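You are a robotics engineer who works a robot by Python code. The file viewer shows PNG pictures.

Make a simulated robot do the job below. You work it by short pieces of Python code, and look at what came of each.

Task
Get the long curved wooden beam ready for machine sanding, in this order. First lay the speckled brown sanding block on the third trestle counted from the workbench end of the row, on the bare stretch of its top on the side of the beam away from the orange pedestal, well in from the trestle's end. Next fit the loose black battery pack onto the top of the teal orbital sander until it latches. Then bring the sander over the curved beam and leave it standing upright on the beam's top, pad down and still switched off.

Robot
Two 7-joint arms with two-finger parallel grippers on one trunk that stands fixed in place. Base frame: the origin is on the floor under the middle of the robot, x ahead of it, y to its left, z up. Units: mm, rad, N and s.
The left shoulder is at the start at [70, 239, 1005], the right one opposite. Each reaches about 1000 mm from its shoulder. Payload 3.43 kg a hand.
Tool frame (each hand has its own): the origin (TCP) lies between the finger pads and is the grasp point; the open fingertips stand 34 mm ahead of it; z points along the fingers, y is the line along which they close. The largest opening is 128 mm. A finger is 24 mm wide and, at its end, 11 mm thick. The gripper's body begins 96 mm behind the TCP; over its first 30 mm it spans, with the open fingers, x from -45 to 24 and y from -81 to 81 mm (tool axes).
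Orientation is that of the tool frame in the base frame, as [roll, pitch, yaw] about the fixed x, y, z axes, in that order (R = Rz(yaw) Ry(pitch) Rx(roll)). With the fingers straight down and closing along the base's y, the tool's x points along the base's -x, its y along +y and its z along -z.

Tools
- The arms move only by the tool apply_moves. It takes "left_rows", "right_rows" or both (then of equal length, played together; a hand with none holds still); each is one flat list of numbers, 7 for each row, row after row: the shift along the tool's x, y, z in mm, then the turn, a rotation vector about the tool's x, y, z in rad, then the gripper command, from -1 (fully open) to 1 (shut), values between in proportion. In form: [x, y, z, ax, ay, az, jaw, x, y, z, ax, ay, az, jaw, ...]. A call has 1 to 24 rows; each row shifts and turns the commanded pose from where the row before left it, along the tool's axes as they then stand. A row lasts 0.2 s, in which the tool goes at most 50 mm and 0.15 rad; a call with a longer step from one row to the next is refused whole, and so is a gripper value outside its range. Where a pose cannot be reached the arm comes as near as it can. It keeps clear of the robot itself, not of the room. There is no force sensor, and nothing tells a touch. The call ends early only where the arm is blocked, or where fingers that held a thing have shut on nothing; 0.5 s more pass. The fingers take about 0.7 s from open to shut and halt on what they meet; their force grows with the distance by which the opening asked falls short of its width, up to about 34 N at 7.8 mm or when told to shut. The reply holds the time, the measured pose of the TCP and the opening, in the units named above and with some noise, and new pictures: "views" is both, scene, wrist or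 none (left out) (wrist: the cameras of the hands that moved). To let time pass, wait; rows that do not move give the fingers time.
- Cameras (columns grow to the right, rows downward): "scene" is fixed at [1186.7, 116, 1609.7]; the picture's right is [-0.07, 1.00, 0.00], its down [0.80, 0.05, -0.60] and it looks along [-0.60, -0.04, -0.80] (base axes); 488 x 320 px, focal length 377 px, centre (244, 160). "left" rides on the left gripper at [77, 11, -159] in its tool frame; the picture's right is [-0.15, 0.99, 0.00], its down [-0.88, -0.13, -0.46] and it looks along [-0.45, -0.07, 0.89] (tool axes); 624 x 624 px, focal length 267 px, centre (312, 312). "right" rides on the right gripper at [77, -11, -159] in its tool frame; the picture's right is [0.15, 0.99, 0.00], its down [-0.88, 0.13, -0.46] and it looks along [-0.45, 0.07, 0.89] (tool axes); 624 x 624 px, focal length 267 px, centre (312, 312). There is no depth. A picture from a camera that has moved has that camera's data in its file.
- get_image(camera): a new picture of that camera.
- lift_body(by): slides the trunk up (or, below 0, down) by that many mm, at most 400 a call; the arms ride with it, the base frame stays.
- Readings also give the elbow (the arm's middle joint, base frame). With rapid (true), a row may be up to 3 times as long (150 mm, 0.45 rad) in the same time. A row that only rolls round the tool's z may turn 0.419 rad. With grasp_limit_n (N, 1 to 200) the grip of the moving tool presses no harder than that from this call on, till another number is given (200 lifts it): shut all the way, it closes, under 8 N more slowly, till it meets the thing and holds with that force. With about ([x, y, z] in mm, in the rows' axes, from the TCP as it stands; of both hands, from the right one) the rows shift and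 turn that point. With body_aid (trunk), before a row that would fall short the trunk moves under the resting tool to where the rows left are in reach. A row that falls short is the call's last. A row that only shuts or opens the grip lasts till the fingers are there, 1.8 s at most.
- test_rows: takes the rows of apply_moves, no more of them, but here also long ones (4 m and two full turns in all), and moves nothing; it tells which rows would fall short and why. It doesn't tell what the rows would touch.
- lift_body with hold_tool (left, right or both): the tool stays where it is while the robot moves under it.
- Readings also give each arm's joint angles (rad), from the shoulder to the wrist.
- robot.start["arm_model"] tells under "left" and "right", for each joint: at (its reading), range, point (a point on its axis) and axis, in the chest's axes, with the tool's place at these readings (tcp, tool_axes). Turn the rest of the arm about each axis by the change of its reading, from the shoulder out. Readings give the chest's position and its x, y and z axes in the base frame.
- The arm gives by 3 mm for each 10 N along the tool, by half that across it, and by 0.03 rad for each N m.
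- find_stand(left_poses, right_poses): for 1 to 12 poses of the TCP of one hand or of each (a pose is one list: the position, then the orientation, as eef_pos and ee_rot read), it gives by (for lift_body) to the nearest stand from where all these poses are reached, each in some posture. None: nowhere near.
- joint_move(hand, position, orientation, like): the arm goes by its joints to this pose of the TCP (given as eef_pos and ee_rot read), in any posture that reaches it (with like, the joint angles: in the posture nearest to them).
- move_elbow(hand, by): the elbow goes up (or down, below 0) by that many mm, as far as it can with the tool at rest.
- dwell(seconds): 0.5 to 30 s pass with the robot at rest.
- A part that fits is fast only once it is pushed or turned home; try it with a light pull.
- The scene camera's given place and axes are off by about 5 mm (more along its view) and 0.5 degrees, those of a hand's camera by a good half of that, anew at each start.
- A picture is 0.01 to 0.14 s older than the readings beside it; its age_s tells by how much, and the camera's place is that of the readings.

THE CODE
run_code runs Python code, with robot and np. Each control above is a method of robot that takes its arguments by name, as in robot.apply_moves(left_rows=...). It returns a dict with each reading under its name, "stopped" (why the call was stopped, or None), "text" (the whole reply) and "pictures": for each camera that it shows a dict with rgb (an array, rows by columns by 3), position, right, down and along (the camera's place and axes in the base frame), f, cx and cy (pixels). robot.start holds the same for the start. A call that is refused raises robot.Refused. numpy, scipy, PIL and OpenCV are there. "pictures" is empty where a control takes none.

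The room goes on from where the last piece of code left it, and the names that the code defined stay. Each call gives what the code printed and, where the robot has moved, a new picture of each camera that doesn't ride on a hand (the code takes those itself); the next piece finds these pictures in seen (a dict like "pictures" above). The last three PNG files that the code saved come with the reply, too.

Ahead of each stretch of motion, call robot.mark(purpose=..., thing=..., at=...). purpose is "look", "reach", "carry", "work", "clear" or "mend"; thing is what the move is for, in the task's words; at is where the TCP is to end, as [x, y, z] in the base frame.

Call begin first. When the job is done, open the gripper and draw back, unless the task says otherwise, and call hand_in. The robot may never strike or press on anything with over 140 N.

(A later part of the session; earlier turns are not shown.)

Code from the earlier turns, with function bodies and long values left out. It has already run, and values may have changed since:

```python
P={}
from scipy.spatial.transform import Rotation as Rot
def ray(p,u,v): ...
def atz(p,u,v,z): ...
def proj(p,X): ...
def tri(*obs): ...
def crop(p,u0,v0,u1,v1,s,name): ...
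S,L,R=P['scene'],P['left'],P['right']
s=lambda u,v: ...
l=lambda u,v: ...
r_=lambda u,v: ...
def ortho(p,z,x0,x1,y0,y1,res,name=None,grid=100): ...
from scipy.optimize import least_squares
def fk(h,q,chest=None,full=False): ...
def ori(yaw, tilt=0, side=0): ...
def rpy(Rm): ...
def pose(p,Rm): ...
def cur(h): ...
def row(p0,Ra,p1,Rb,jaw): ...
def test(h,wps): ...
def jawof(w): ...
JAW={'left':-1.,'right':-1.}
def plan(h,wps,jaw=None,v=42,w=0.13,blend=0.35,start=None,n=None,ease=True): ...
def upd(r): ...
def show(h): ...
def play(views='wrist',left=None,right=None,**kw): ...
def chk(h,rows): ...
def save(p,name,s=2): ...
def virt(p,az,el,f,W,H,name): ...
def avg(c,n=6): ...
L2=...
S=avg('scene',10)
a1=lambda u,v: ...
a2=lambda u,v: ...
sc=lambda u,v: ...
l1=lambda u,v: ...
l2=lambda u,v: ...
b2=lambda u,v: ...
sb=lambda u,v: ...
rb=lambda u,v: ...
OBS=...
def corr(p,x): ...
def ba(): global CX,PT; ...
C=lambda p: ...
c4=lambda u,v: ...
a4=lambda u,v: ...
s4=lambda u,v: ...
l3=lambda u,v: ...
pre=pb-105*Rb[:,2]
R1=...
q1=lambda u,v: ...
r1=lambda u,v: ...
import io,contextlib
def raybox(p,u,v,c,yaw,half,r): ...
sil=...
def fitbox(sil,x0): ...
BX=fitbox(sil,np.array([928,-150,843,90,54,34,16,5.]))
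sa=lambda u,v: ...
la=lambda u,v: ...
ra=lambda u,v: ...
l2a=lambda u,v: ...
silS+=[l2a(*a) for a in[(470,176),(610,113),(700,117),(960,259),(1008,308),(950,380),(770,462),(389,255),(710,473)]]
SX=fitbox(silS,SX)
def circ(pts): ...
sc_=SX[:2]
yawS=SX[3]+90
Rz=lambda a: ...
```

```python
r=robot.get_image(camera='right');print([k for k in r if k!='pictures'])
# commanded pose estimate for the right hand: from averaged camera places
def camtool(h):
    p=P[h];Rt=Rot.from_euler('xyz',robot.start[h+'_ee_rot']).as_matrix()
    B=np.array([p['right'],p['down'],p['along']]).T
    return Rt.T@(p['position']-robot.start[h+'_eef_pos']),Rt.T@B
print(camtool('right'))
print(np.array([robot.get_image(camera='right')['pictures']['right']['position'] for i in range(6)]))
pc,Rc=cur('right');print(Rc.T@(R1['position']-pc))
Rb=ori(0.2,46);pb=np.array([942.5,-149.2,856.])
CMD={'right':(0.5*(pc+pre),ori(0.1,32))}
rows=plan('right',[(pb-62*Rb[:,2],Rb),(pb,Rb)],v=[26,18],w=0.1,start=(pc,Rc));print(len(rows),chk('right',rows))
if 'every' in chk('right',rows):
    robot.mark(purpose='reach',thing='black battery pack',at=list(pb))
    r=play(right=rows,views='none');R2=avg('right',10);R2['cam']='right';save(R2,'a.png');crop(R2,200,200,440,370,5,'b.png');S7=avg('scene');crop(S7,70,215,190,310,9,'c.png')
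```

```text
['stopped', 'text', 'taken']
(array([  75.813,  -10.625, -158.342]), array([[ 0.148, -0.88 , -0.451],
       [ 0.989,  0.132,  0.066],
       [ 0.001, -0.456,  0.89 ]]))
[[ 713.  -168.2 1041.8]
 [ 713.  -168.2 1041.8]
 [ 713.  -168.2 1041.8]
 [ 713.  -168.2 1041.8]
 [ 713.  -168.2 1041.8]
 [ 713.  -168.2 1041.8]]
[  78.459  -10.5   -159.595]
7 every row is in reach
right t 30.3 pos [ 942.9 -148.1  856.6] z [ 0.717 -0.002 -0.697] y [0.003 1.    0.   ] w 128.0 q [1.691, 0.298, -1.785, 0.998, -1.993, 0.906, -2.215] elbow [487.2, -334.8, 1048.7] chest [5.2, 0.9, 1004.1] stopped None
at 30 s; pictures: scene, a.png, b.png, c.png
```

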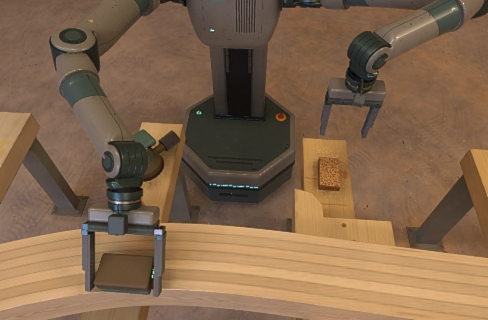

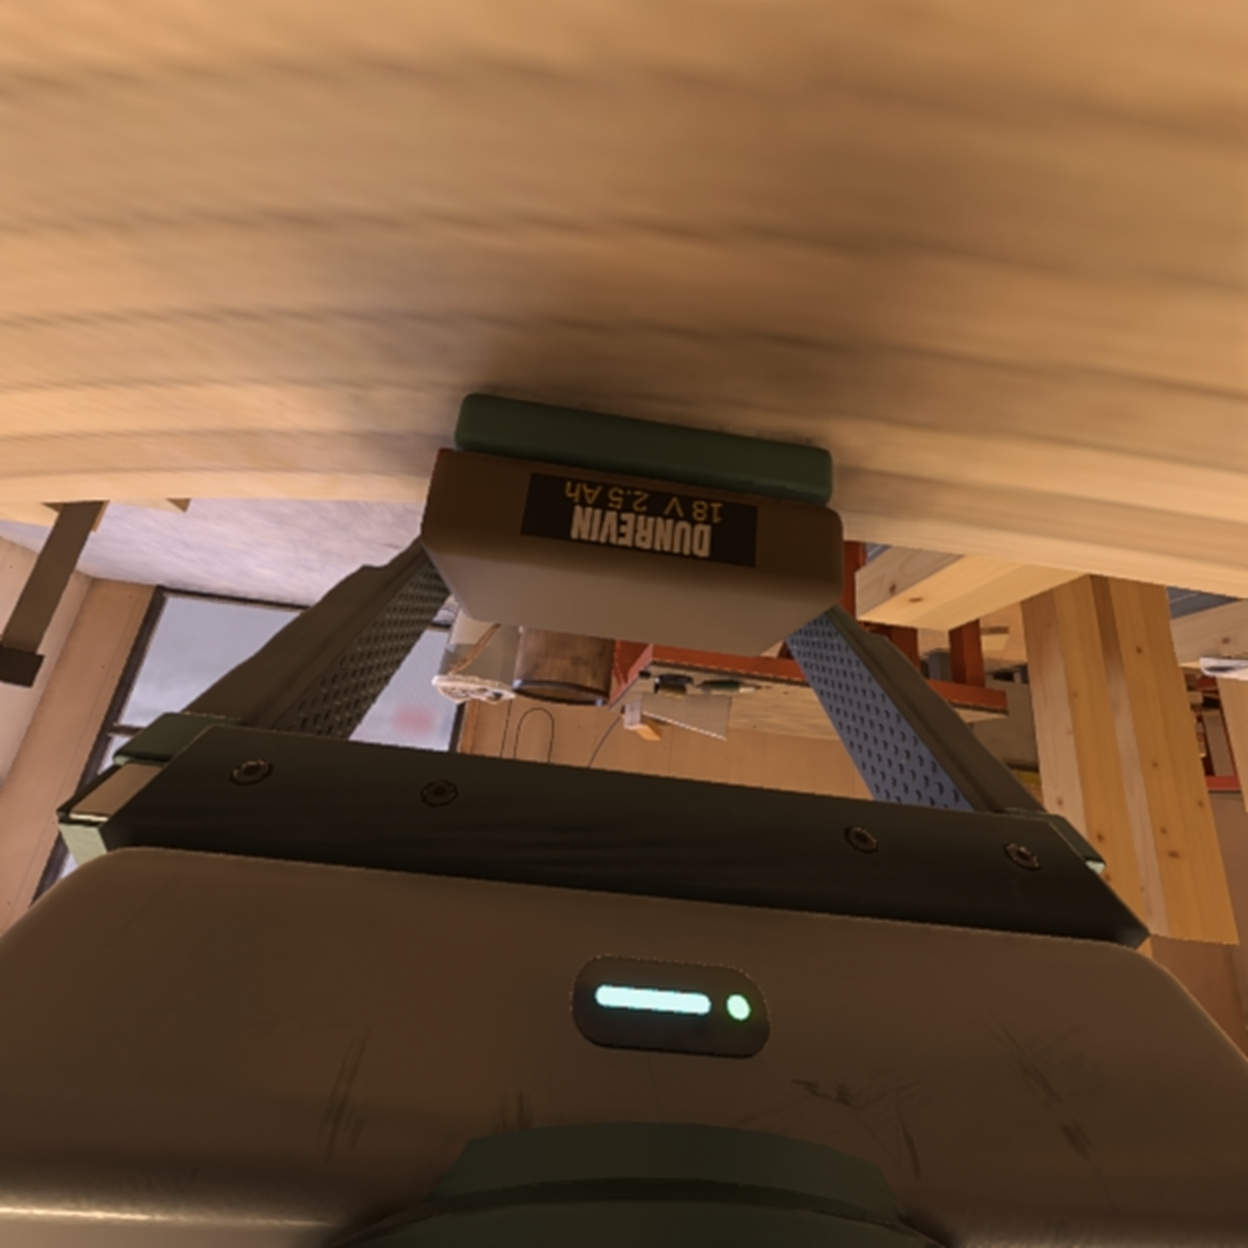

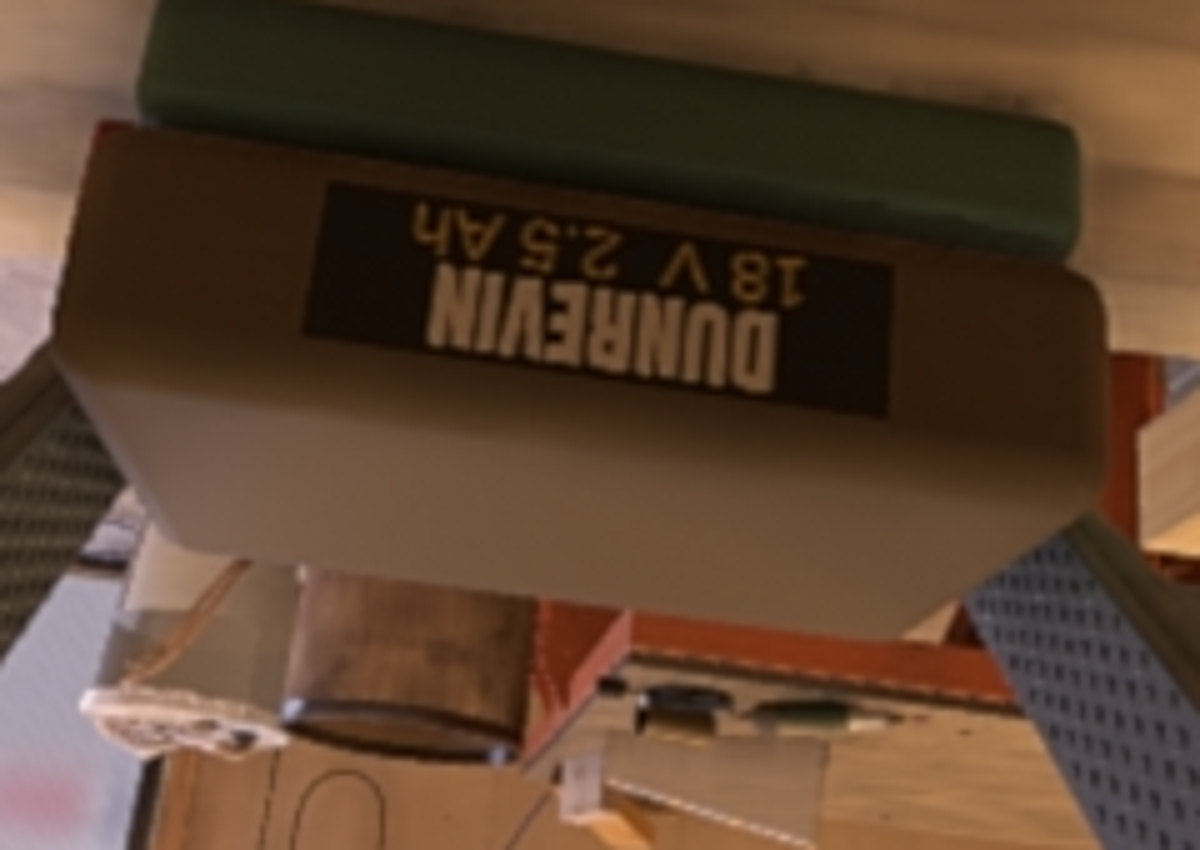

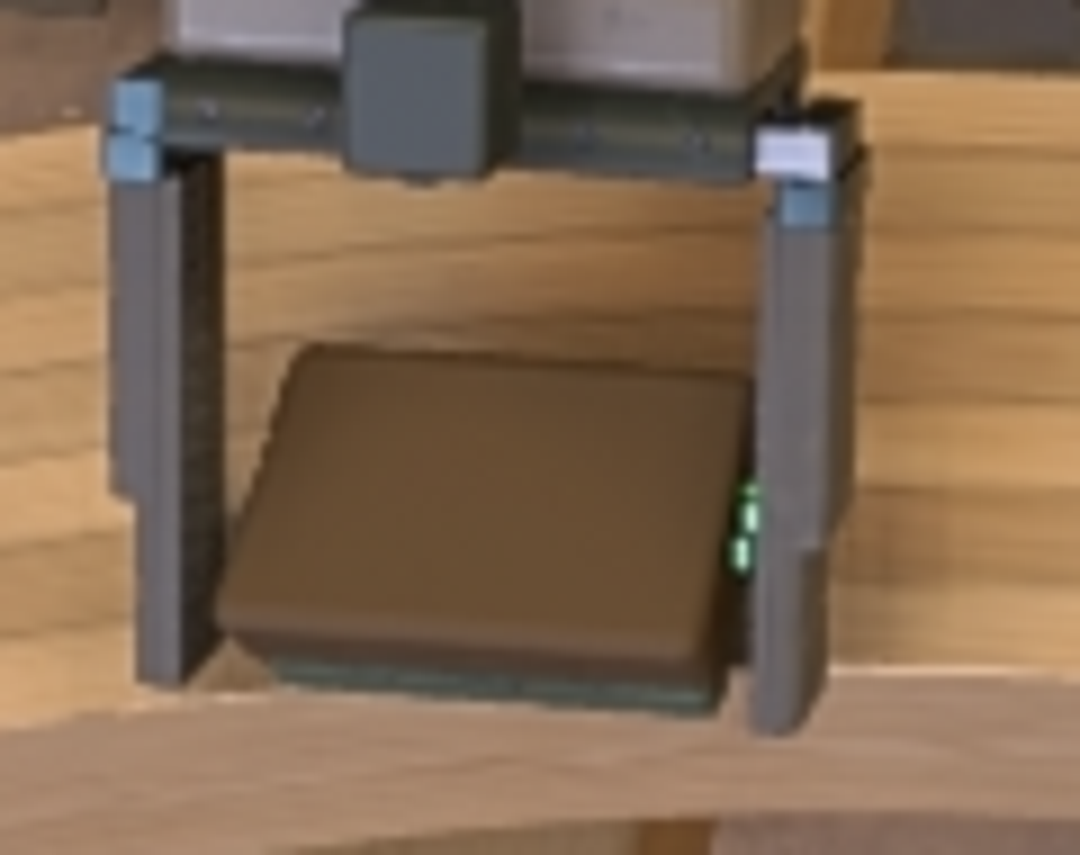

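```python
q2=lambda u,v:(R2,200+u/5,200+v/5)
sil2=[q2(*a) for a in[(65,250),(100,420),(220,553),(700,617),(880,638),(1000,570),(1107,400),(1040,262),(200,132),(600,190)]]
BX2=fitbox(sil+sil2,BX)
ct=lambda *o:tri(*[(C(p),u,v) for p,u,v in o])
print('tab low near corner',ct(q2(98,122),q1(245,50)))
print('label',ct(q2(328,181),q1(447,47)),ct(q2(303,334),q1(434,134)),ct(q2(893,266),q1(866,110)),ct(q2(888,418),q1(866,199)))
r=play(right=[[0,0,0,0,0,0,1]],views='none',grasp_limit_n=200);R3=avg('right');R3['cam']='right';crop(R3,200,180,440,370,5,'b.png');S7=avg('scene');crop(S7,70,215,190,310,9,'c.png')
```

```text
[ 928.087 -148.925  846.038   89.948   55.507   33.762   14.876    7.126] [ 0.2 -0.1 -0.2 -0.1  0.1  0.6 -0.2 -0.3  0.7 -0.2  0.4  0.4  0.1  0.4
  0.2  0.2  0.1 -0.  -0.1  0.3  0.  -0.1 -0.1 -0.1  0.2  0.1  0.1 -0.6
 -0.2  0.2 -0.2  0.6 -0.7 -0.6 -0.1  0.3]
tab low near corner (array([ 916. , -210.1,  821.1]), [0.1, 0.1])
label (array([ 894.5, -178.8,  837.7]), [0.1, 0.1]) (array([ 894.1, -178.5,  855.1]), [0.2, 0.2]) (array([ 893. , -119.9,  838.7]), [0.2, 0.2]) (array([ 893.1, -119.9,  855.8]), [0.2, 0.2])
right t 31.2 pos [ 943.2 -148.5  856.6] z [ 0.72  -0.002 -0.694] y [ 0.001  1.    -0.002] w 111.6 q [1.689, 0.298, -1.787, 0.998, -1.995, 0.902, -2.215] elbow [487.2, -334.8, 1048.7] chest [4.9, 0.8, 1004.1] stopped None
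at 31 s; pictures: scene, b.png, c.png
```

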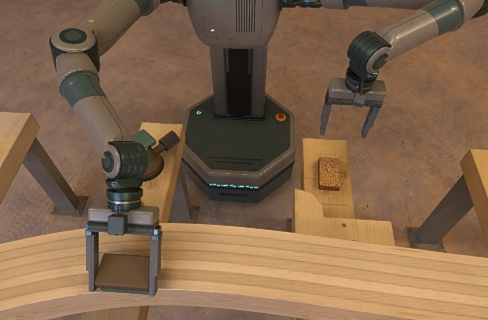

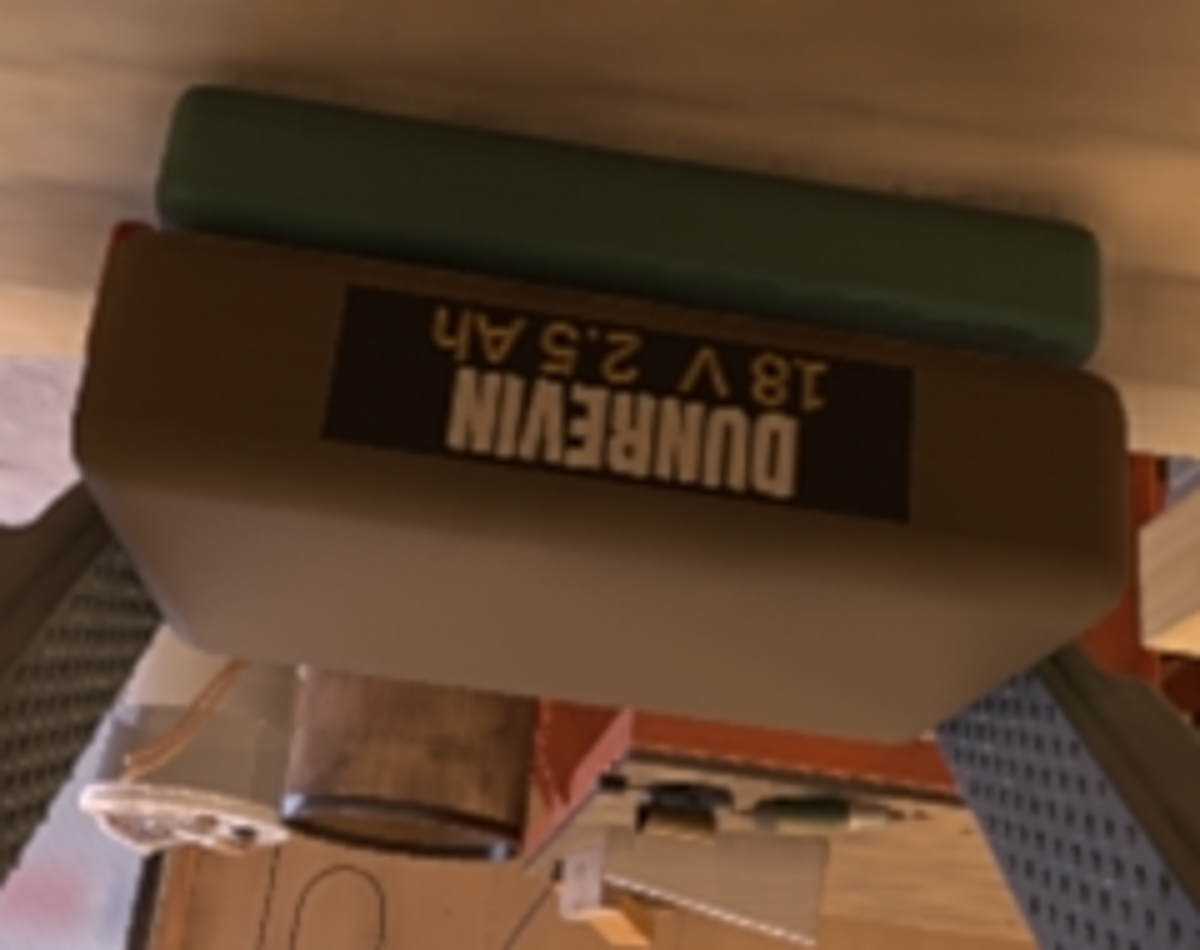

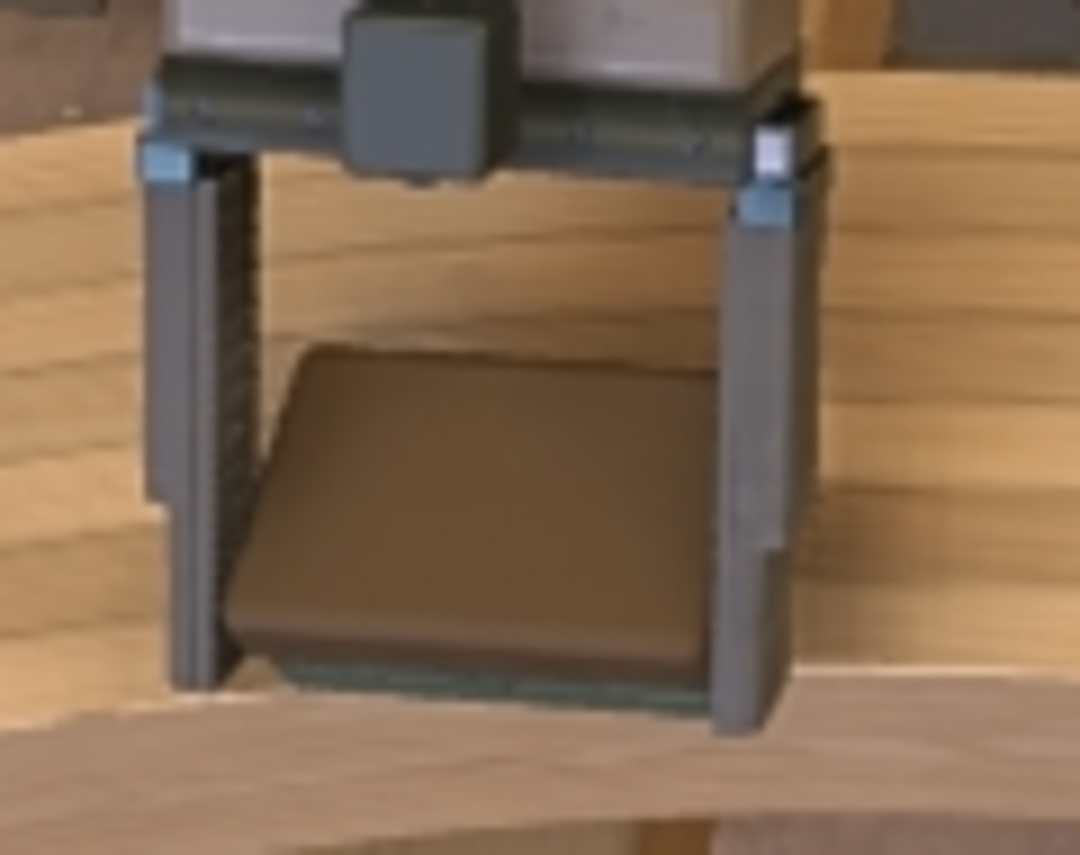

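```python
pB=np.array([943,-148.4,856.5]);RB=ori(0.1,46)
off=pB-np.array([928.1,-148.0,814.5])
yawS=48.9;sc_=np.array([500.5,-257.4]);ps=np.r_[sc_,740.4]+Rz(yawS-0.1)@off;RS=ori(yawS,46)
rows=plan('right',[(pB+[-6,0,45],RB),([700,-222,895],ori(22,46)),(ps+[12,2,75],RS),(ps+[0,0,18],RS)],v=[20,36,34,20],w=0.1,start=(pB,RB));print(len(rows),chk('right',rows))
if 'every' in chk('right',rows):
    robot.mark(purpose='carry',thing='black battery pack',at=list(ps))
    r=play(right=rows,views='none');R4=avg('right',10);R4['cam']='right';save(R4,'a.png');crop(R4,190,60,460,350,4,'b.png');S8=avg('scene',10);S8['cam']='scene';crop(S8,80,70,200,195,9,'c.png')
```

```text
19 every row is in reach
right t 36.1 pos [ 510.7 -244.8  798.5] z [ 0.473  0.544 -0.693] y [-0.753  0.658  0.003] w 111.6 q [1.73, 1.326, -1.894, 2.382, -1.918, 0.644, -2.798] elbow [203.4, -648.1, 1016.9] chest [2.9, 0.9, 1004.2] stopped None
at 36 s; pictures: scene, a.png, b.png, c.png
```

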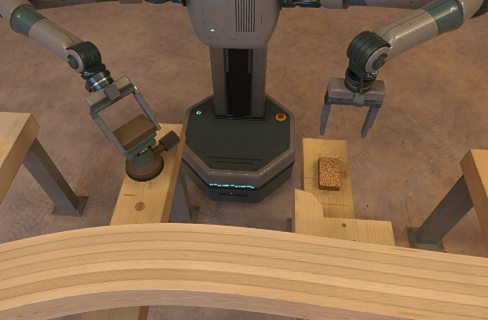

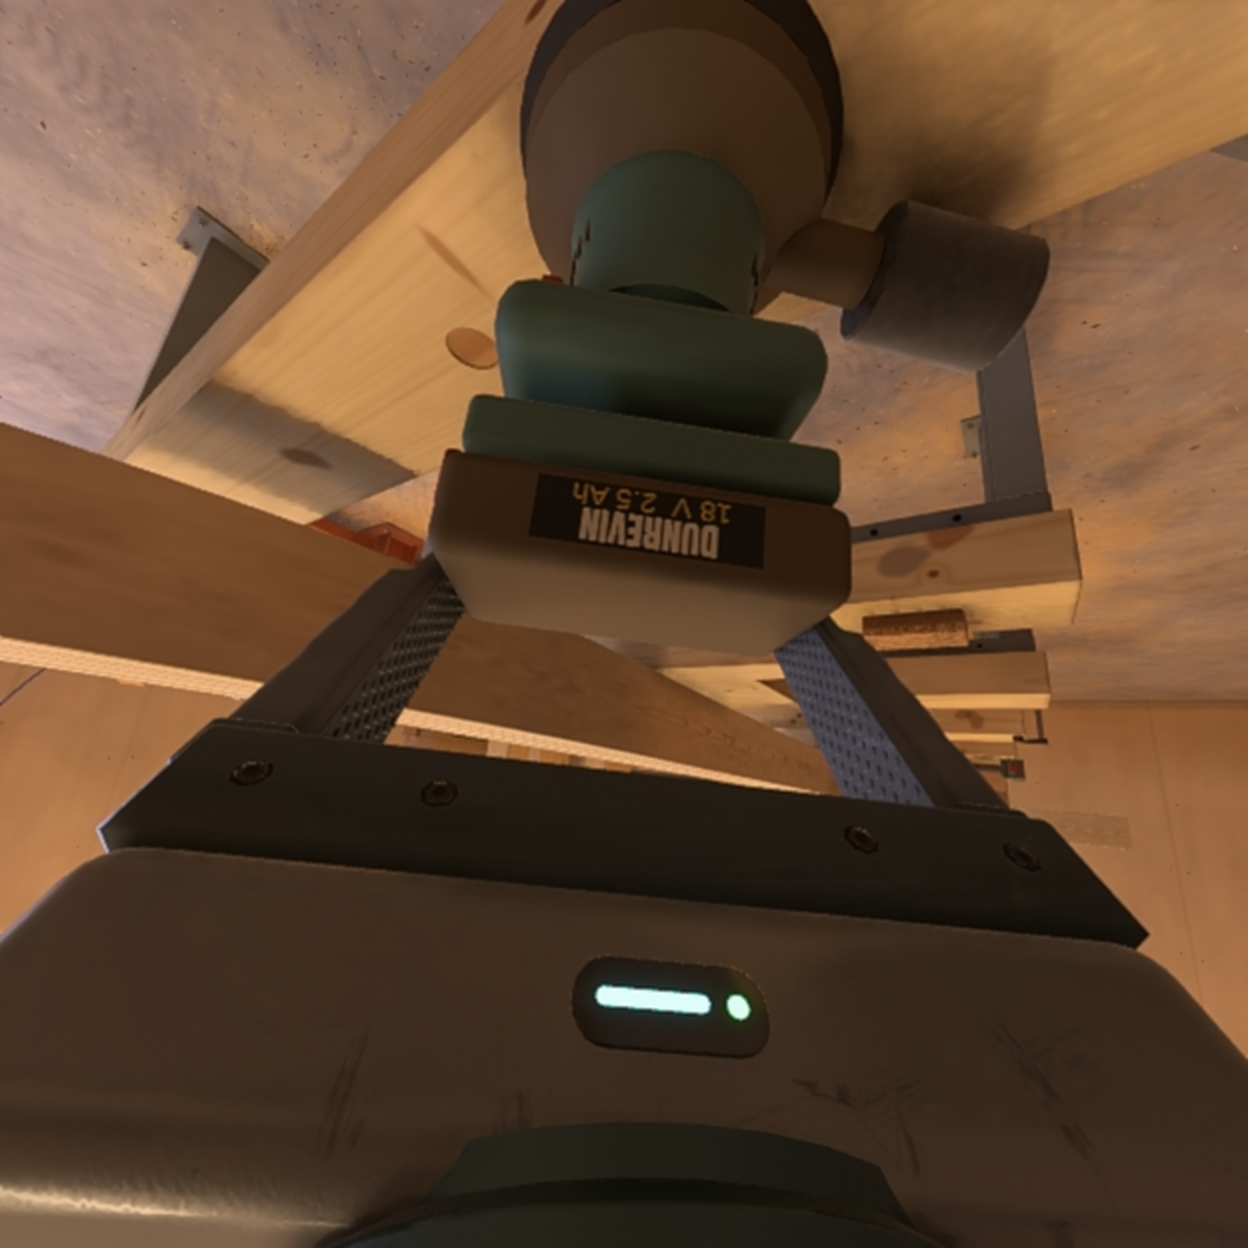

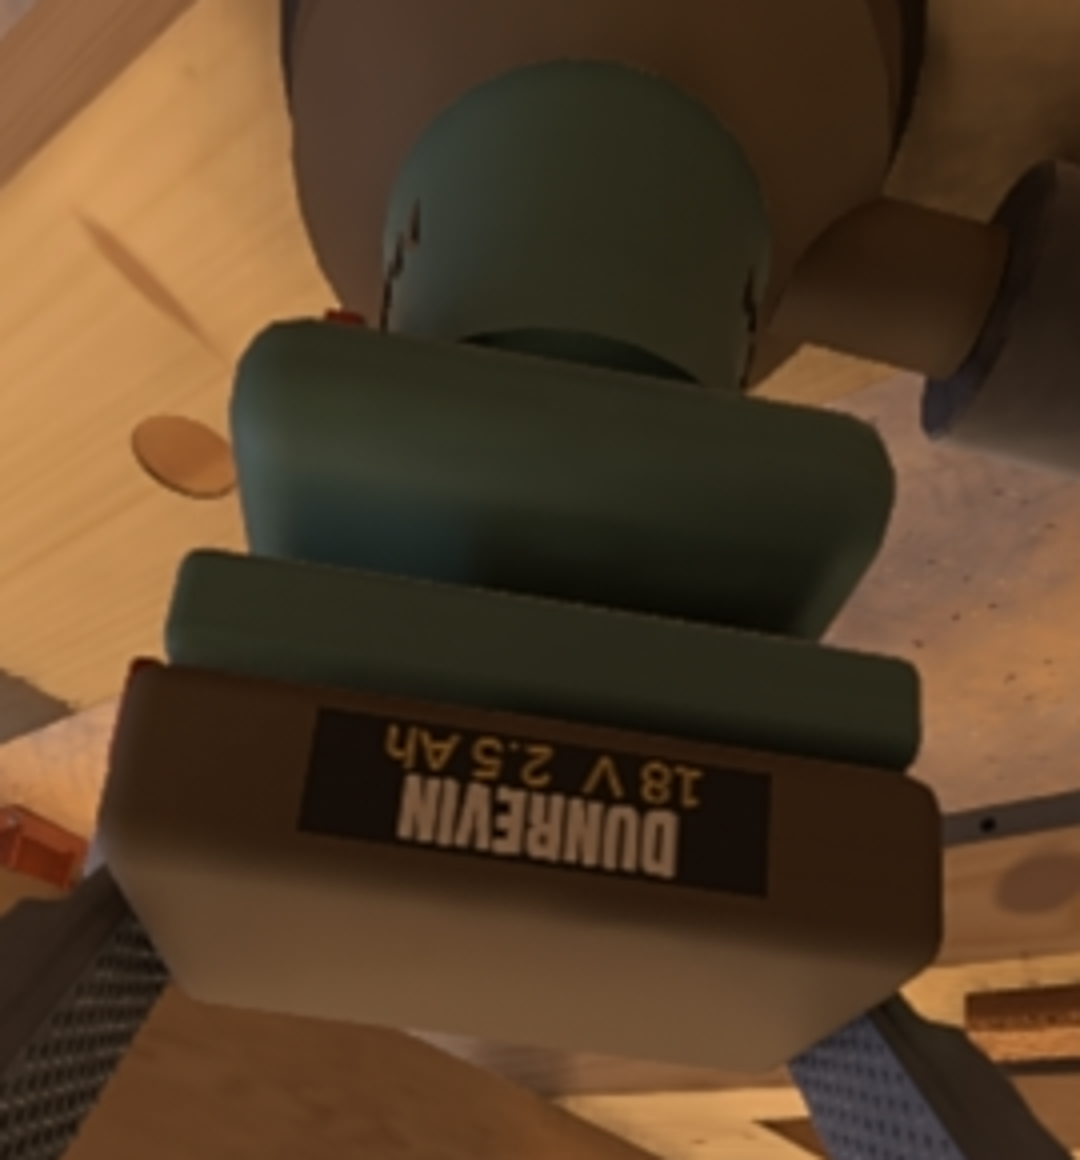

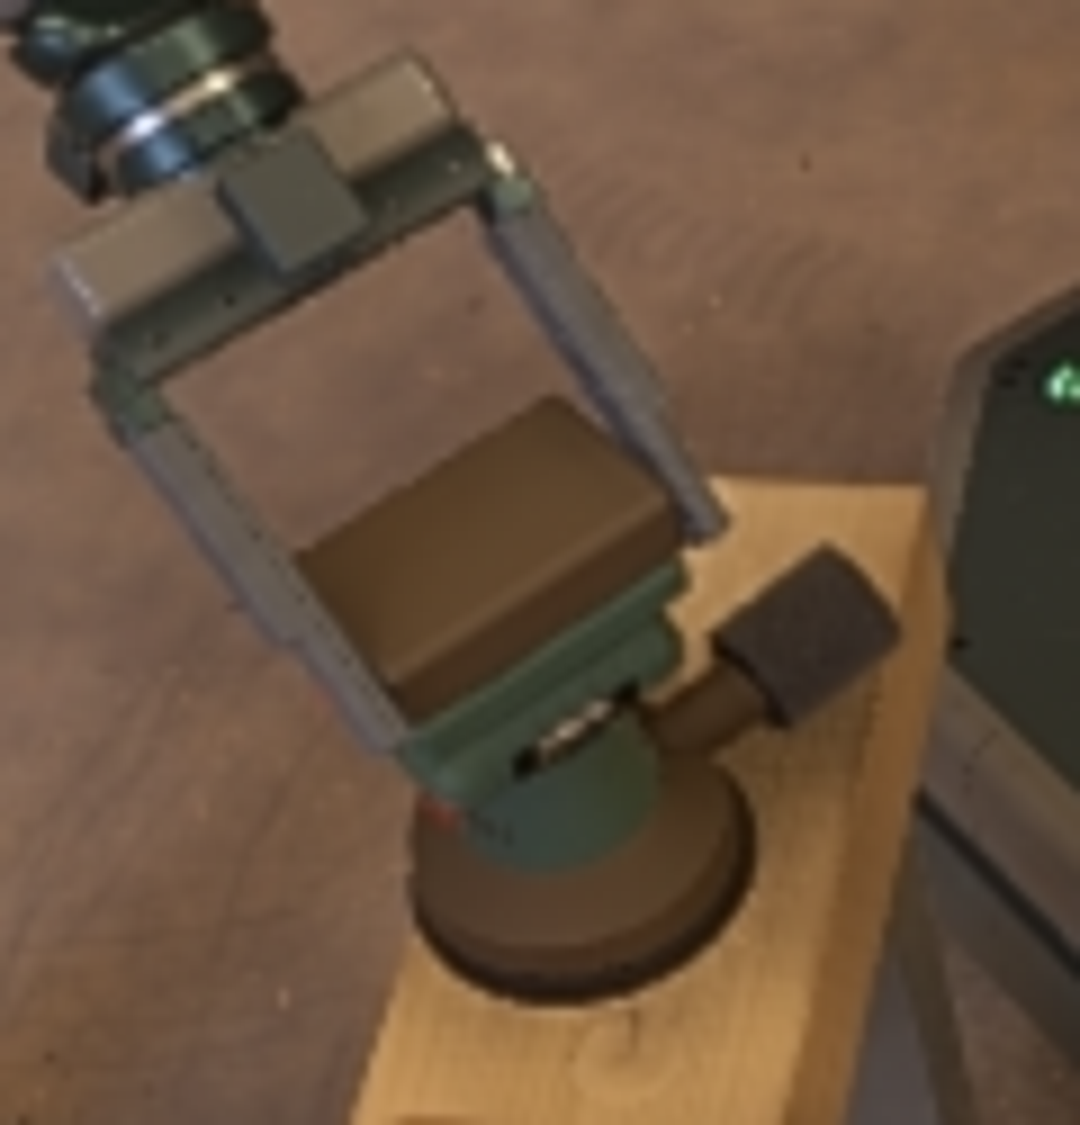

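```python
q4=lambda u,v:(R4,190+u/4,60+v/4);s8=lambda u,v:(S8,80+u/9,70+v/9)
def fitpose(sil,x0,prior=0.05):
    cs=[(C(p),u,v) for p,u,v in sil]
    f=lambda x:np.array([raybox(p,u,v,x[:3],x[3],x0[4:7],x0[7])/np.linalg.norm(p['position']-x[:3])*p['f'] for p,u,v in cs]+list((x-x0[:4])*prior))
    o=least_squares(f,x0[:4],diff_step=1e-5,loss='soft_l1');print(o.x,o.fun[:len(sil)].round(1));return o.x
h4=[q4(*a) for a in[(300,321),(420,336),(720,388),(830,410),(895,490),(870,565),(830,628),(245,530),(230,410),(245,350),(875,432)]]
Sx=fitpose(h4+silS[:9],SX)
b4=[q4(*a) for a in[(110,760),(150,940),(220,1003),(500,1038),(740,1070),(850,1020),(942,870),(880,768),(200,667),(550,720)]]+[s8(*a) for a in[(330,535),(520,408),(580,408)]]
Bx=fitpose(b4,np.r_[500.5,-257.4,789,-41,BX2[4:]])
print(Rz(-48.9)@(Bx[:3]-Sx[:3]),'gap',Bx[2]-31.5-(Sx[2]+SX[6]))
```

```text
[ 498.104 -257.845  727.492  -41.13 ] [-0.6  0.3  0.4 -0.   0.5  0.1  0.4  0.1  0.   0.2 -0.4 -0.3 -0.3 -0.2
 -0.4 -0.   0.5 -0.3  0.1 -0.6]
[ 499.736 -254.691  787.385  -40.965] [-0.2  0.8 -0.2 -0.5 -0.1  0.8 -0.1  0.2  0.  -0.1 -1.  -0.3  0.1]
[ 3.449  0.844 59.893] gap 15.652548815209457
at 36 s; pictures: none, as the robot has not moved
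```

```python
def wrows(h,ds,jaw=None):
    _,Rm=cur(h);j=JAW[h] if jaw is None else jaw
    return [[*map(float,Rm.T@np.array(d,float)),0,0,0,j] for d in ds]
hd=np.array([np.cos(np.radians(48.9)),np.sin(np.radians(48.9)),0])
robot.mark(purpose='work',thing='black battery pack onto the teal orbital sander',at=[509,-247.5,782])
ds=[[-1.5,-2.7,-7],[0,0,-5.5],[0,0,-3.2]]+[hd*0.6+[0,0,-2]]*4+[[0,0,0]]
r=play(right=wrows('right',ds),views='none');R5=avg('right',6);R5['cam']='right';crop(R5,190,60,460,350,4,'b.png');S9=avg('scene',6);S9['cam']='scene';crop(S9,80,70,200,195,9,'c.png')
```

```text
right t 37.7 pos [ 507.8 -247.2  784.3] z [ 0.473  0.541 -0.695] y [-0.753  0.658 -0.   ] w 111.6 q [1.726, 1.321, -1.946, 2.377, -1.972, 0.611, -2.78] elbow [203.2, -647.5, 1014.3] chest [1.5, 0.5, 1004.8] stopped None
at 38 s; pictures: scene, b.png, c.png
```

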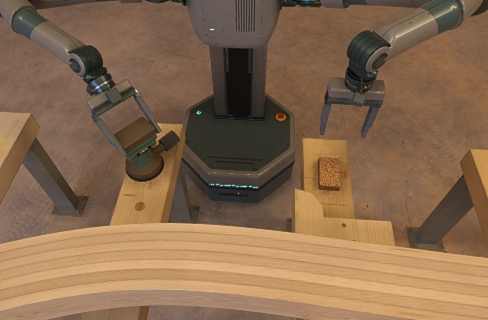

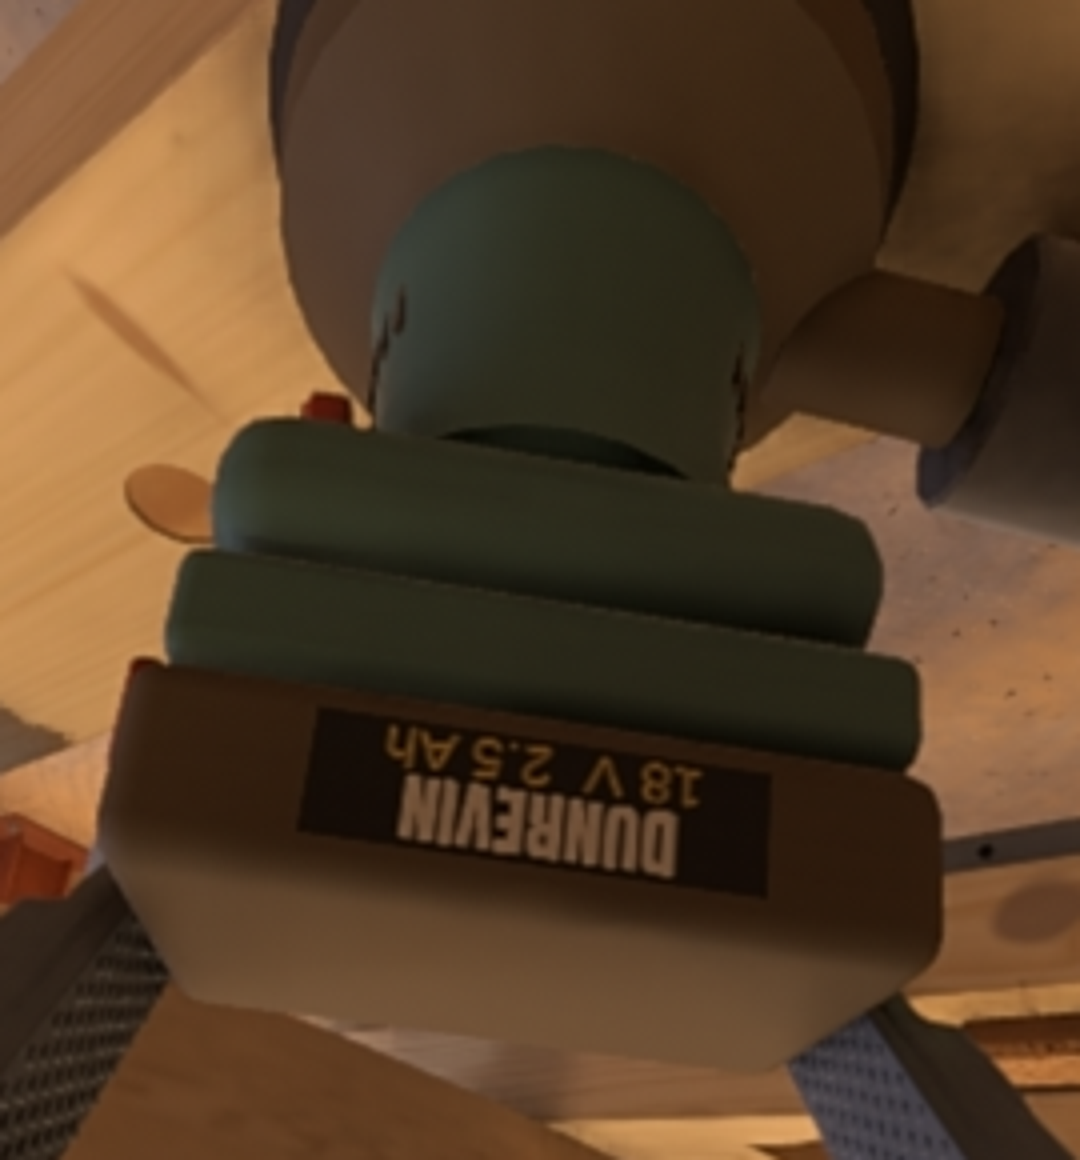

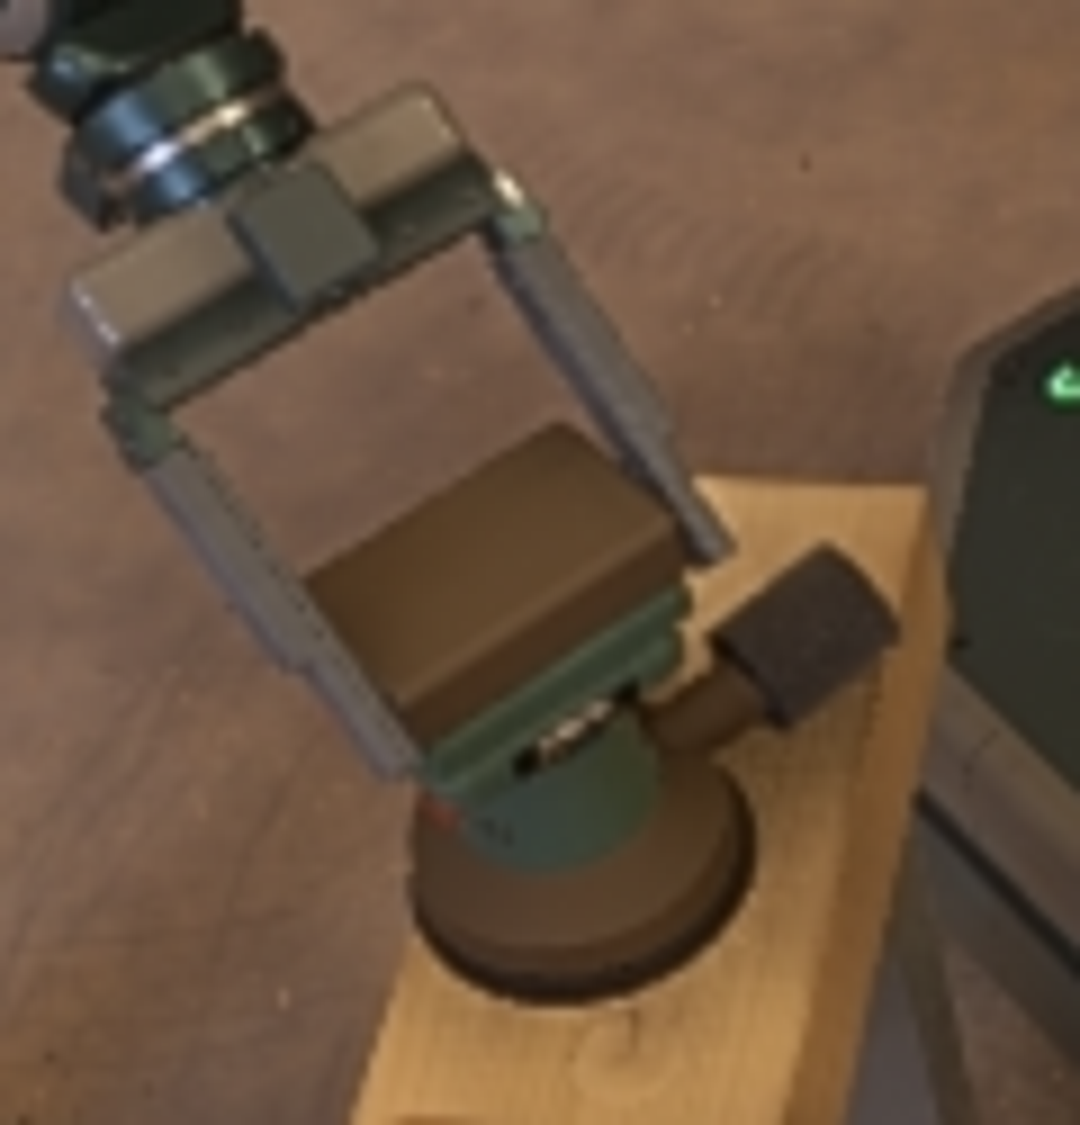

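```python
q5=lambda u,v:(R5,190+u/4,60+v/4)
h5=[q5(*a) for a in[(280,419),(420,436),(720,486),(830,508),(883,580),(874,630),(212,520),(228,448),(868,530)]]
Sx5=fitpose(h5,np.r_[Sx,SX[4:]])
b5=[q5(*a) for a in[(110,760),(150,940),(220,1003),(500,1038),(740,1070),(850,1020),(942,870),(880,768),(200,667),(550,720)]]
Bx5=fitpose(b5,np.r_[499,-257.4,773,-41,BX2[4:]])
print(Rz(-48.9)@(Bx5[:3]-Sx5[:3]),'gap',Bx5[2]-31.5-(Sx5[2]+SX[6]))
Lx=avg('left');save(Lx,'a.png',1)
```

```text
[ 499.235 -256.987  727.334  -40.857] [-0.5  0.4  0.3 -0.4  0.4 -0.2 -0.   0.1 -0.2]
[ 498.488 -255.92   772.786  -40.796] [-0.3  0.9 -0.2 -0.6 -0.4  0.6 -0.1  0.1 -0.1 -0.2]
[ 0.312  1.264 45.453] gap 1.2119564994503662
at 38 s; pictures: a.png
```

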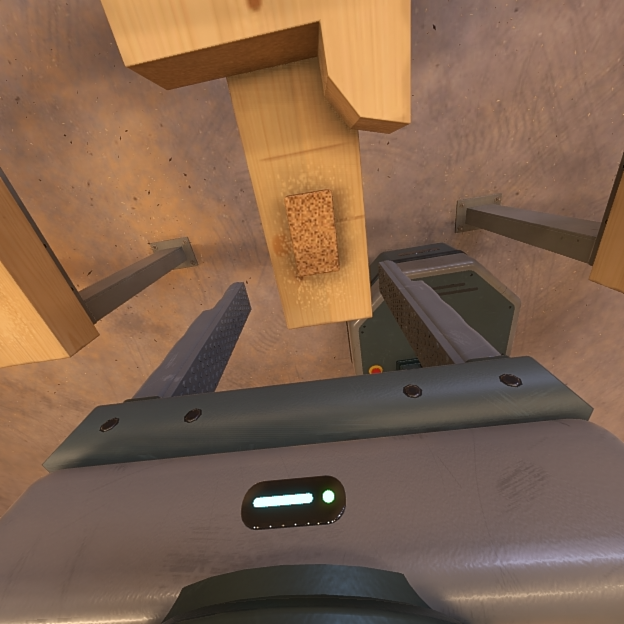

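```python
robot.mark(purpose='work',thing='black battery pack: light pull to check the latch',at=[508.5,-247.5,791])
ds=[-hd*1.2+[0,0,4.6]]*2+[-hd*0.4+[0,0,3]]*2+[[0,0,3]]
r=play(right=wrows('right',ds),views='none');R6=avg('right',6);R6['cam']='right';crop(R6,190,60,460,350,4,'b.png');S10=avg('scene',6);S10['cam']='scene';crop(S10,80,70,200,195,9,'c.png')
```

```text
right t 39.8 pos [ 509.3 -249.9  795.2] z [ 0.473  0.545 -0.692] y [-0.754  0.657  0.002] w 111.6 q [1.747, 1.335, -1.929, 2.386, -1.927, 0.63, -2.801] elbow [199.9, -648.1, 1016.9] chest [3.4, -1.2, 1004.3] stopped None
at 40 s; pictures: scene, b.png, c.png
```

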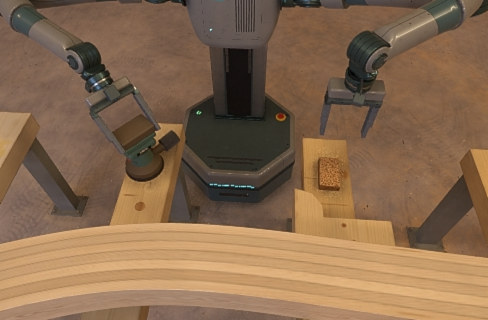

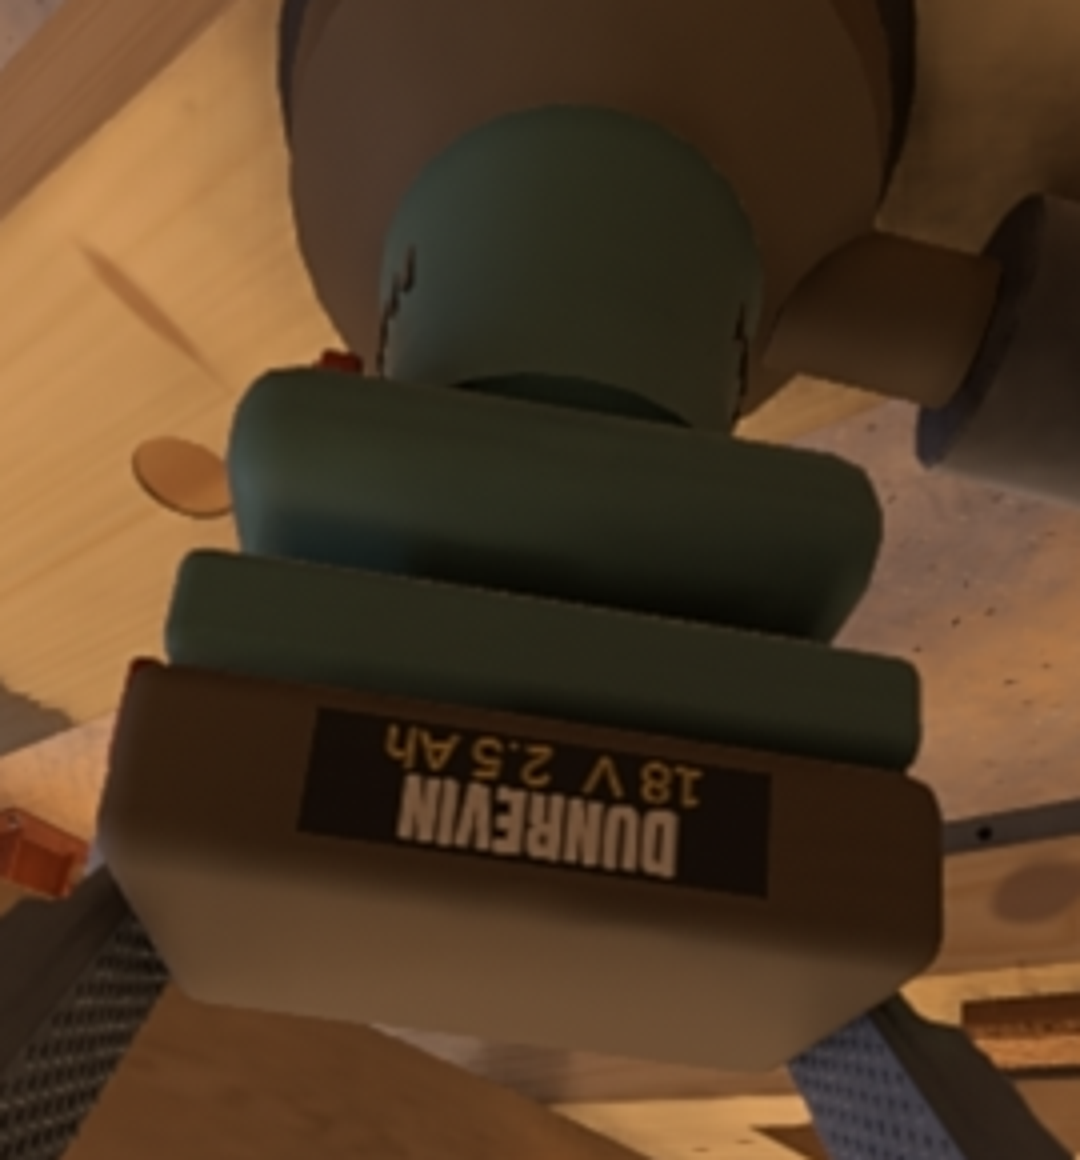

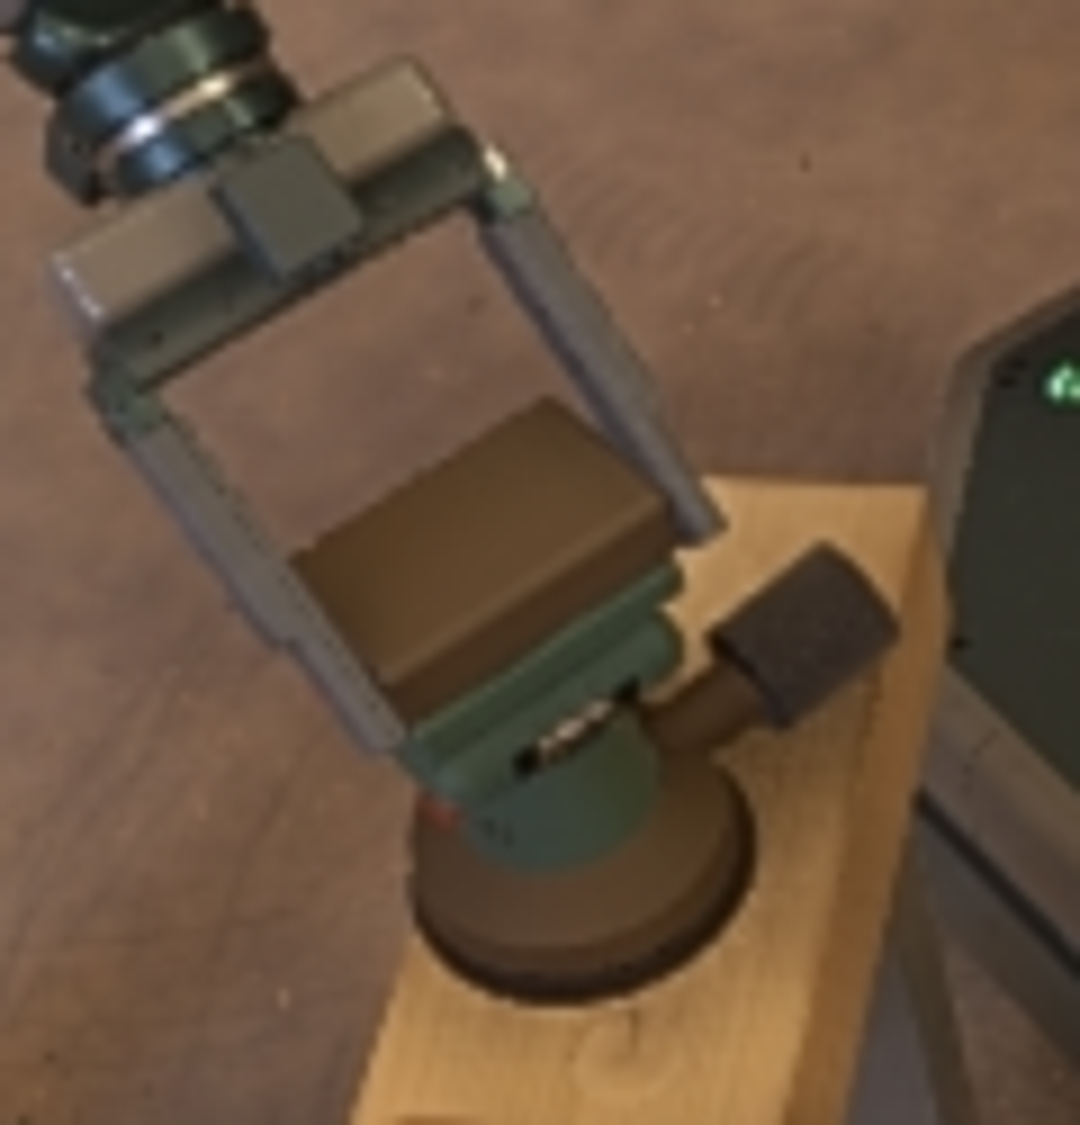

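```python
robot.mark(purpose='work',thing='black battery pack onto the teal orbital sander',at=[508.5,-247.5,783])
ds=[[0,0,12],[0,0,14],[0,0,4],hd*0.8+[0,0,-14],[0,0,-14],[0,0,-8],[0,0,-4]]+[hd*0.75+[0,0,-2.6]]*5+[[0,0,0]]*3
r=play(right=wrows('right',ds),views='none');R7=avg('right',6);R7['cam']='right';crop(R7,190,60,460,350,4,'b.png');S11=avg('scene',6);S11['cam']='scene';crop(S11,80,70,200,195,9,'c.png')
```

```text
right t 42.8 pos [ 510.  -246.1  783.9] z [ 0.475  0.546 -0.69 ] y [-0.755  0.656 -0.002] w 111.6 q [1.689, 1.323, -1.908, 2.372, -1.97, 0.613, -2.789] elbow [205.7, -648.9, 1013.2] chest [0.7, -0.2, 1004.8] stopped None
at 43 s; pictures: scene, b.png, c.png
```

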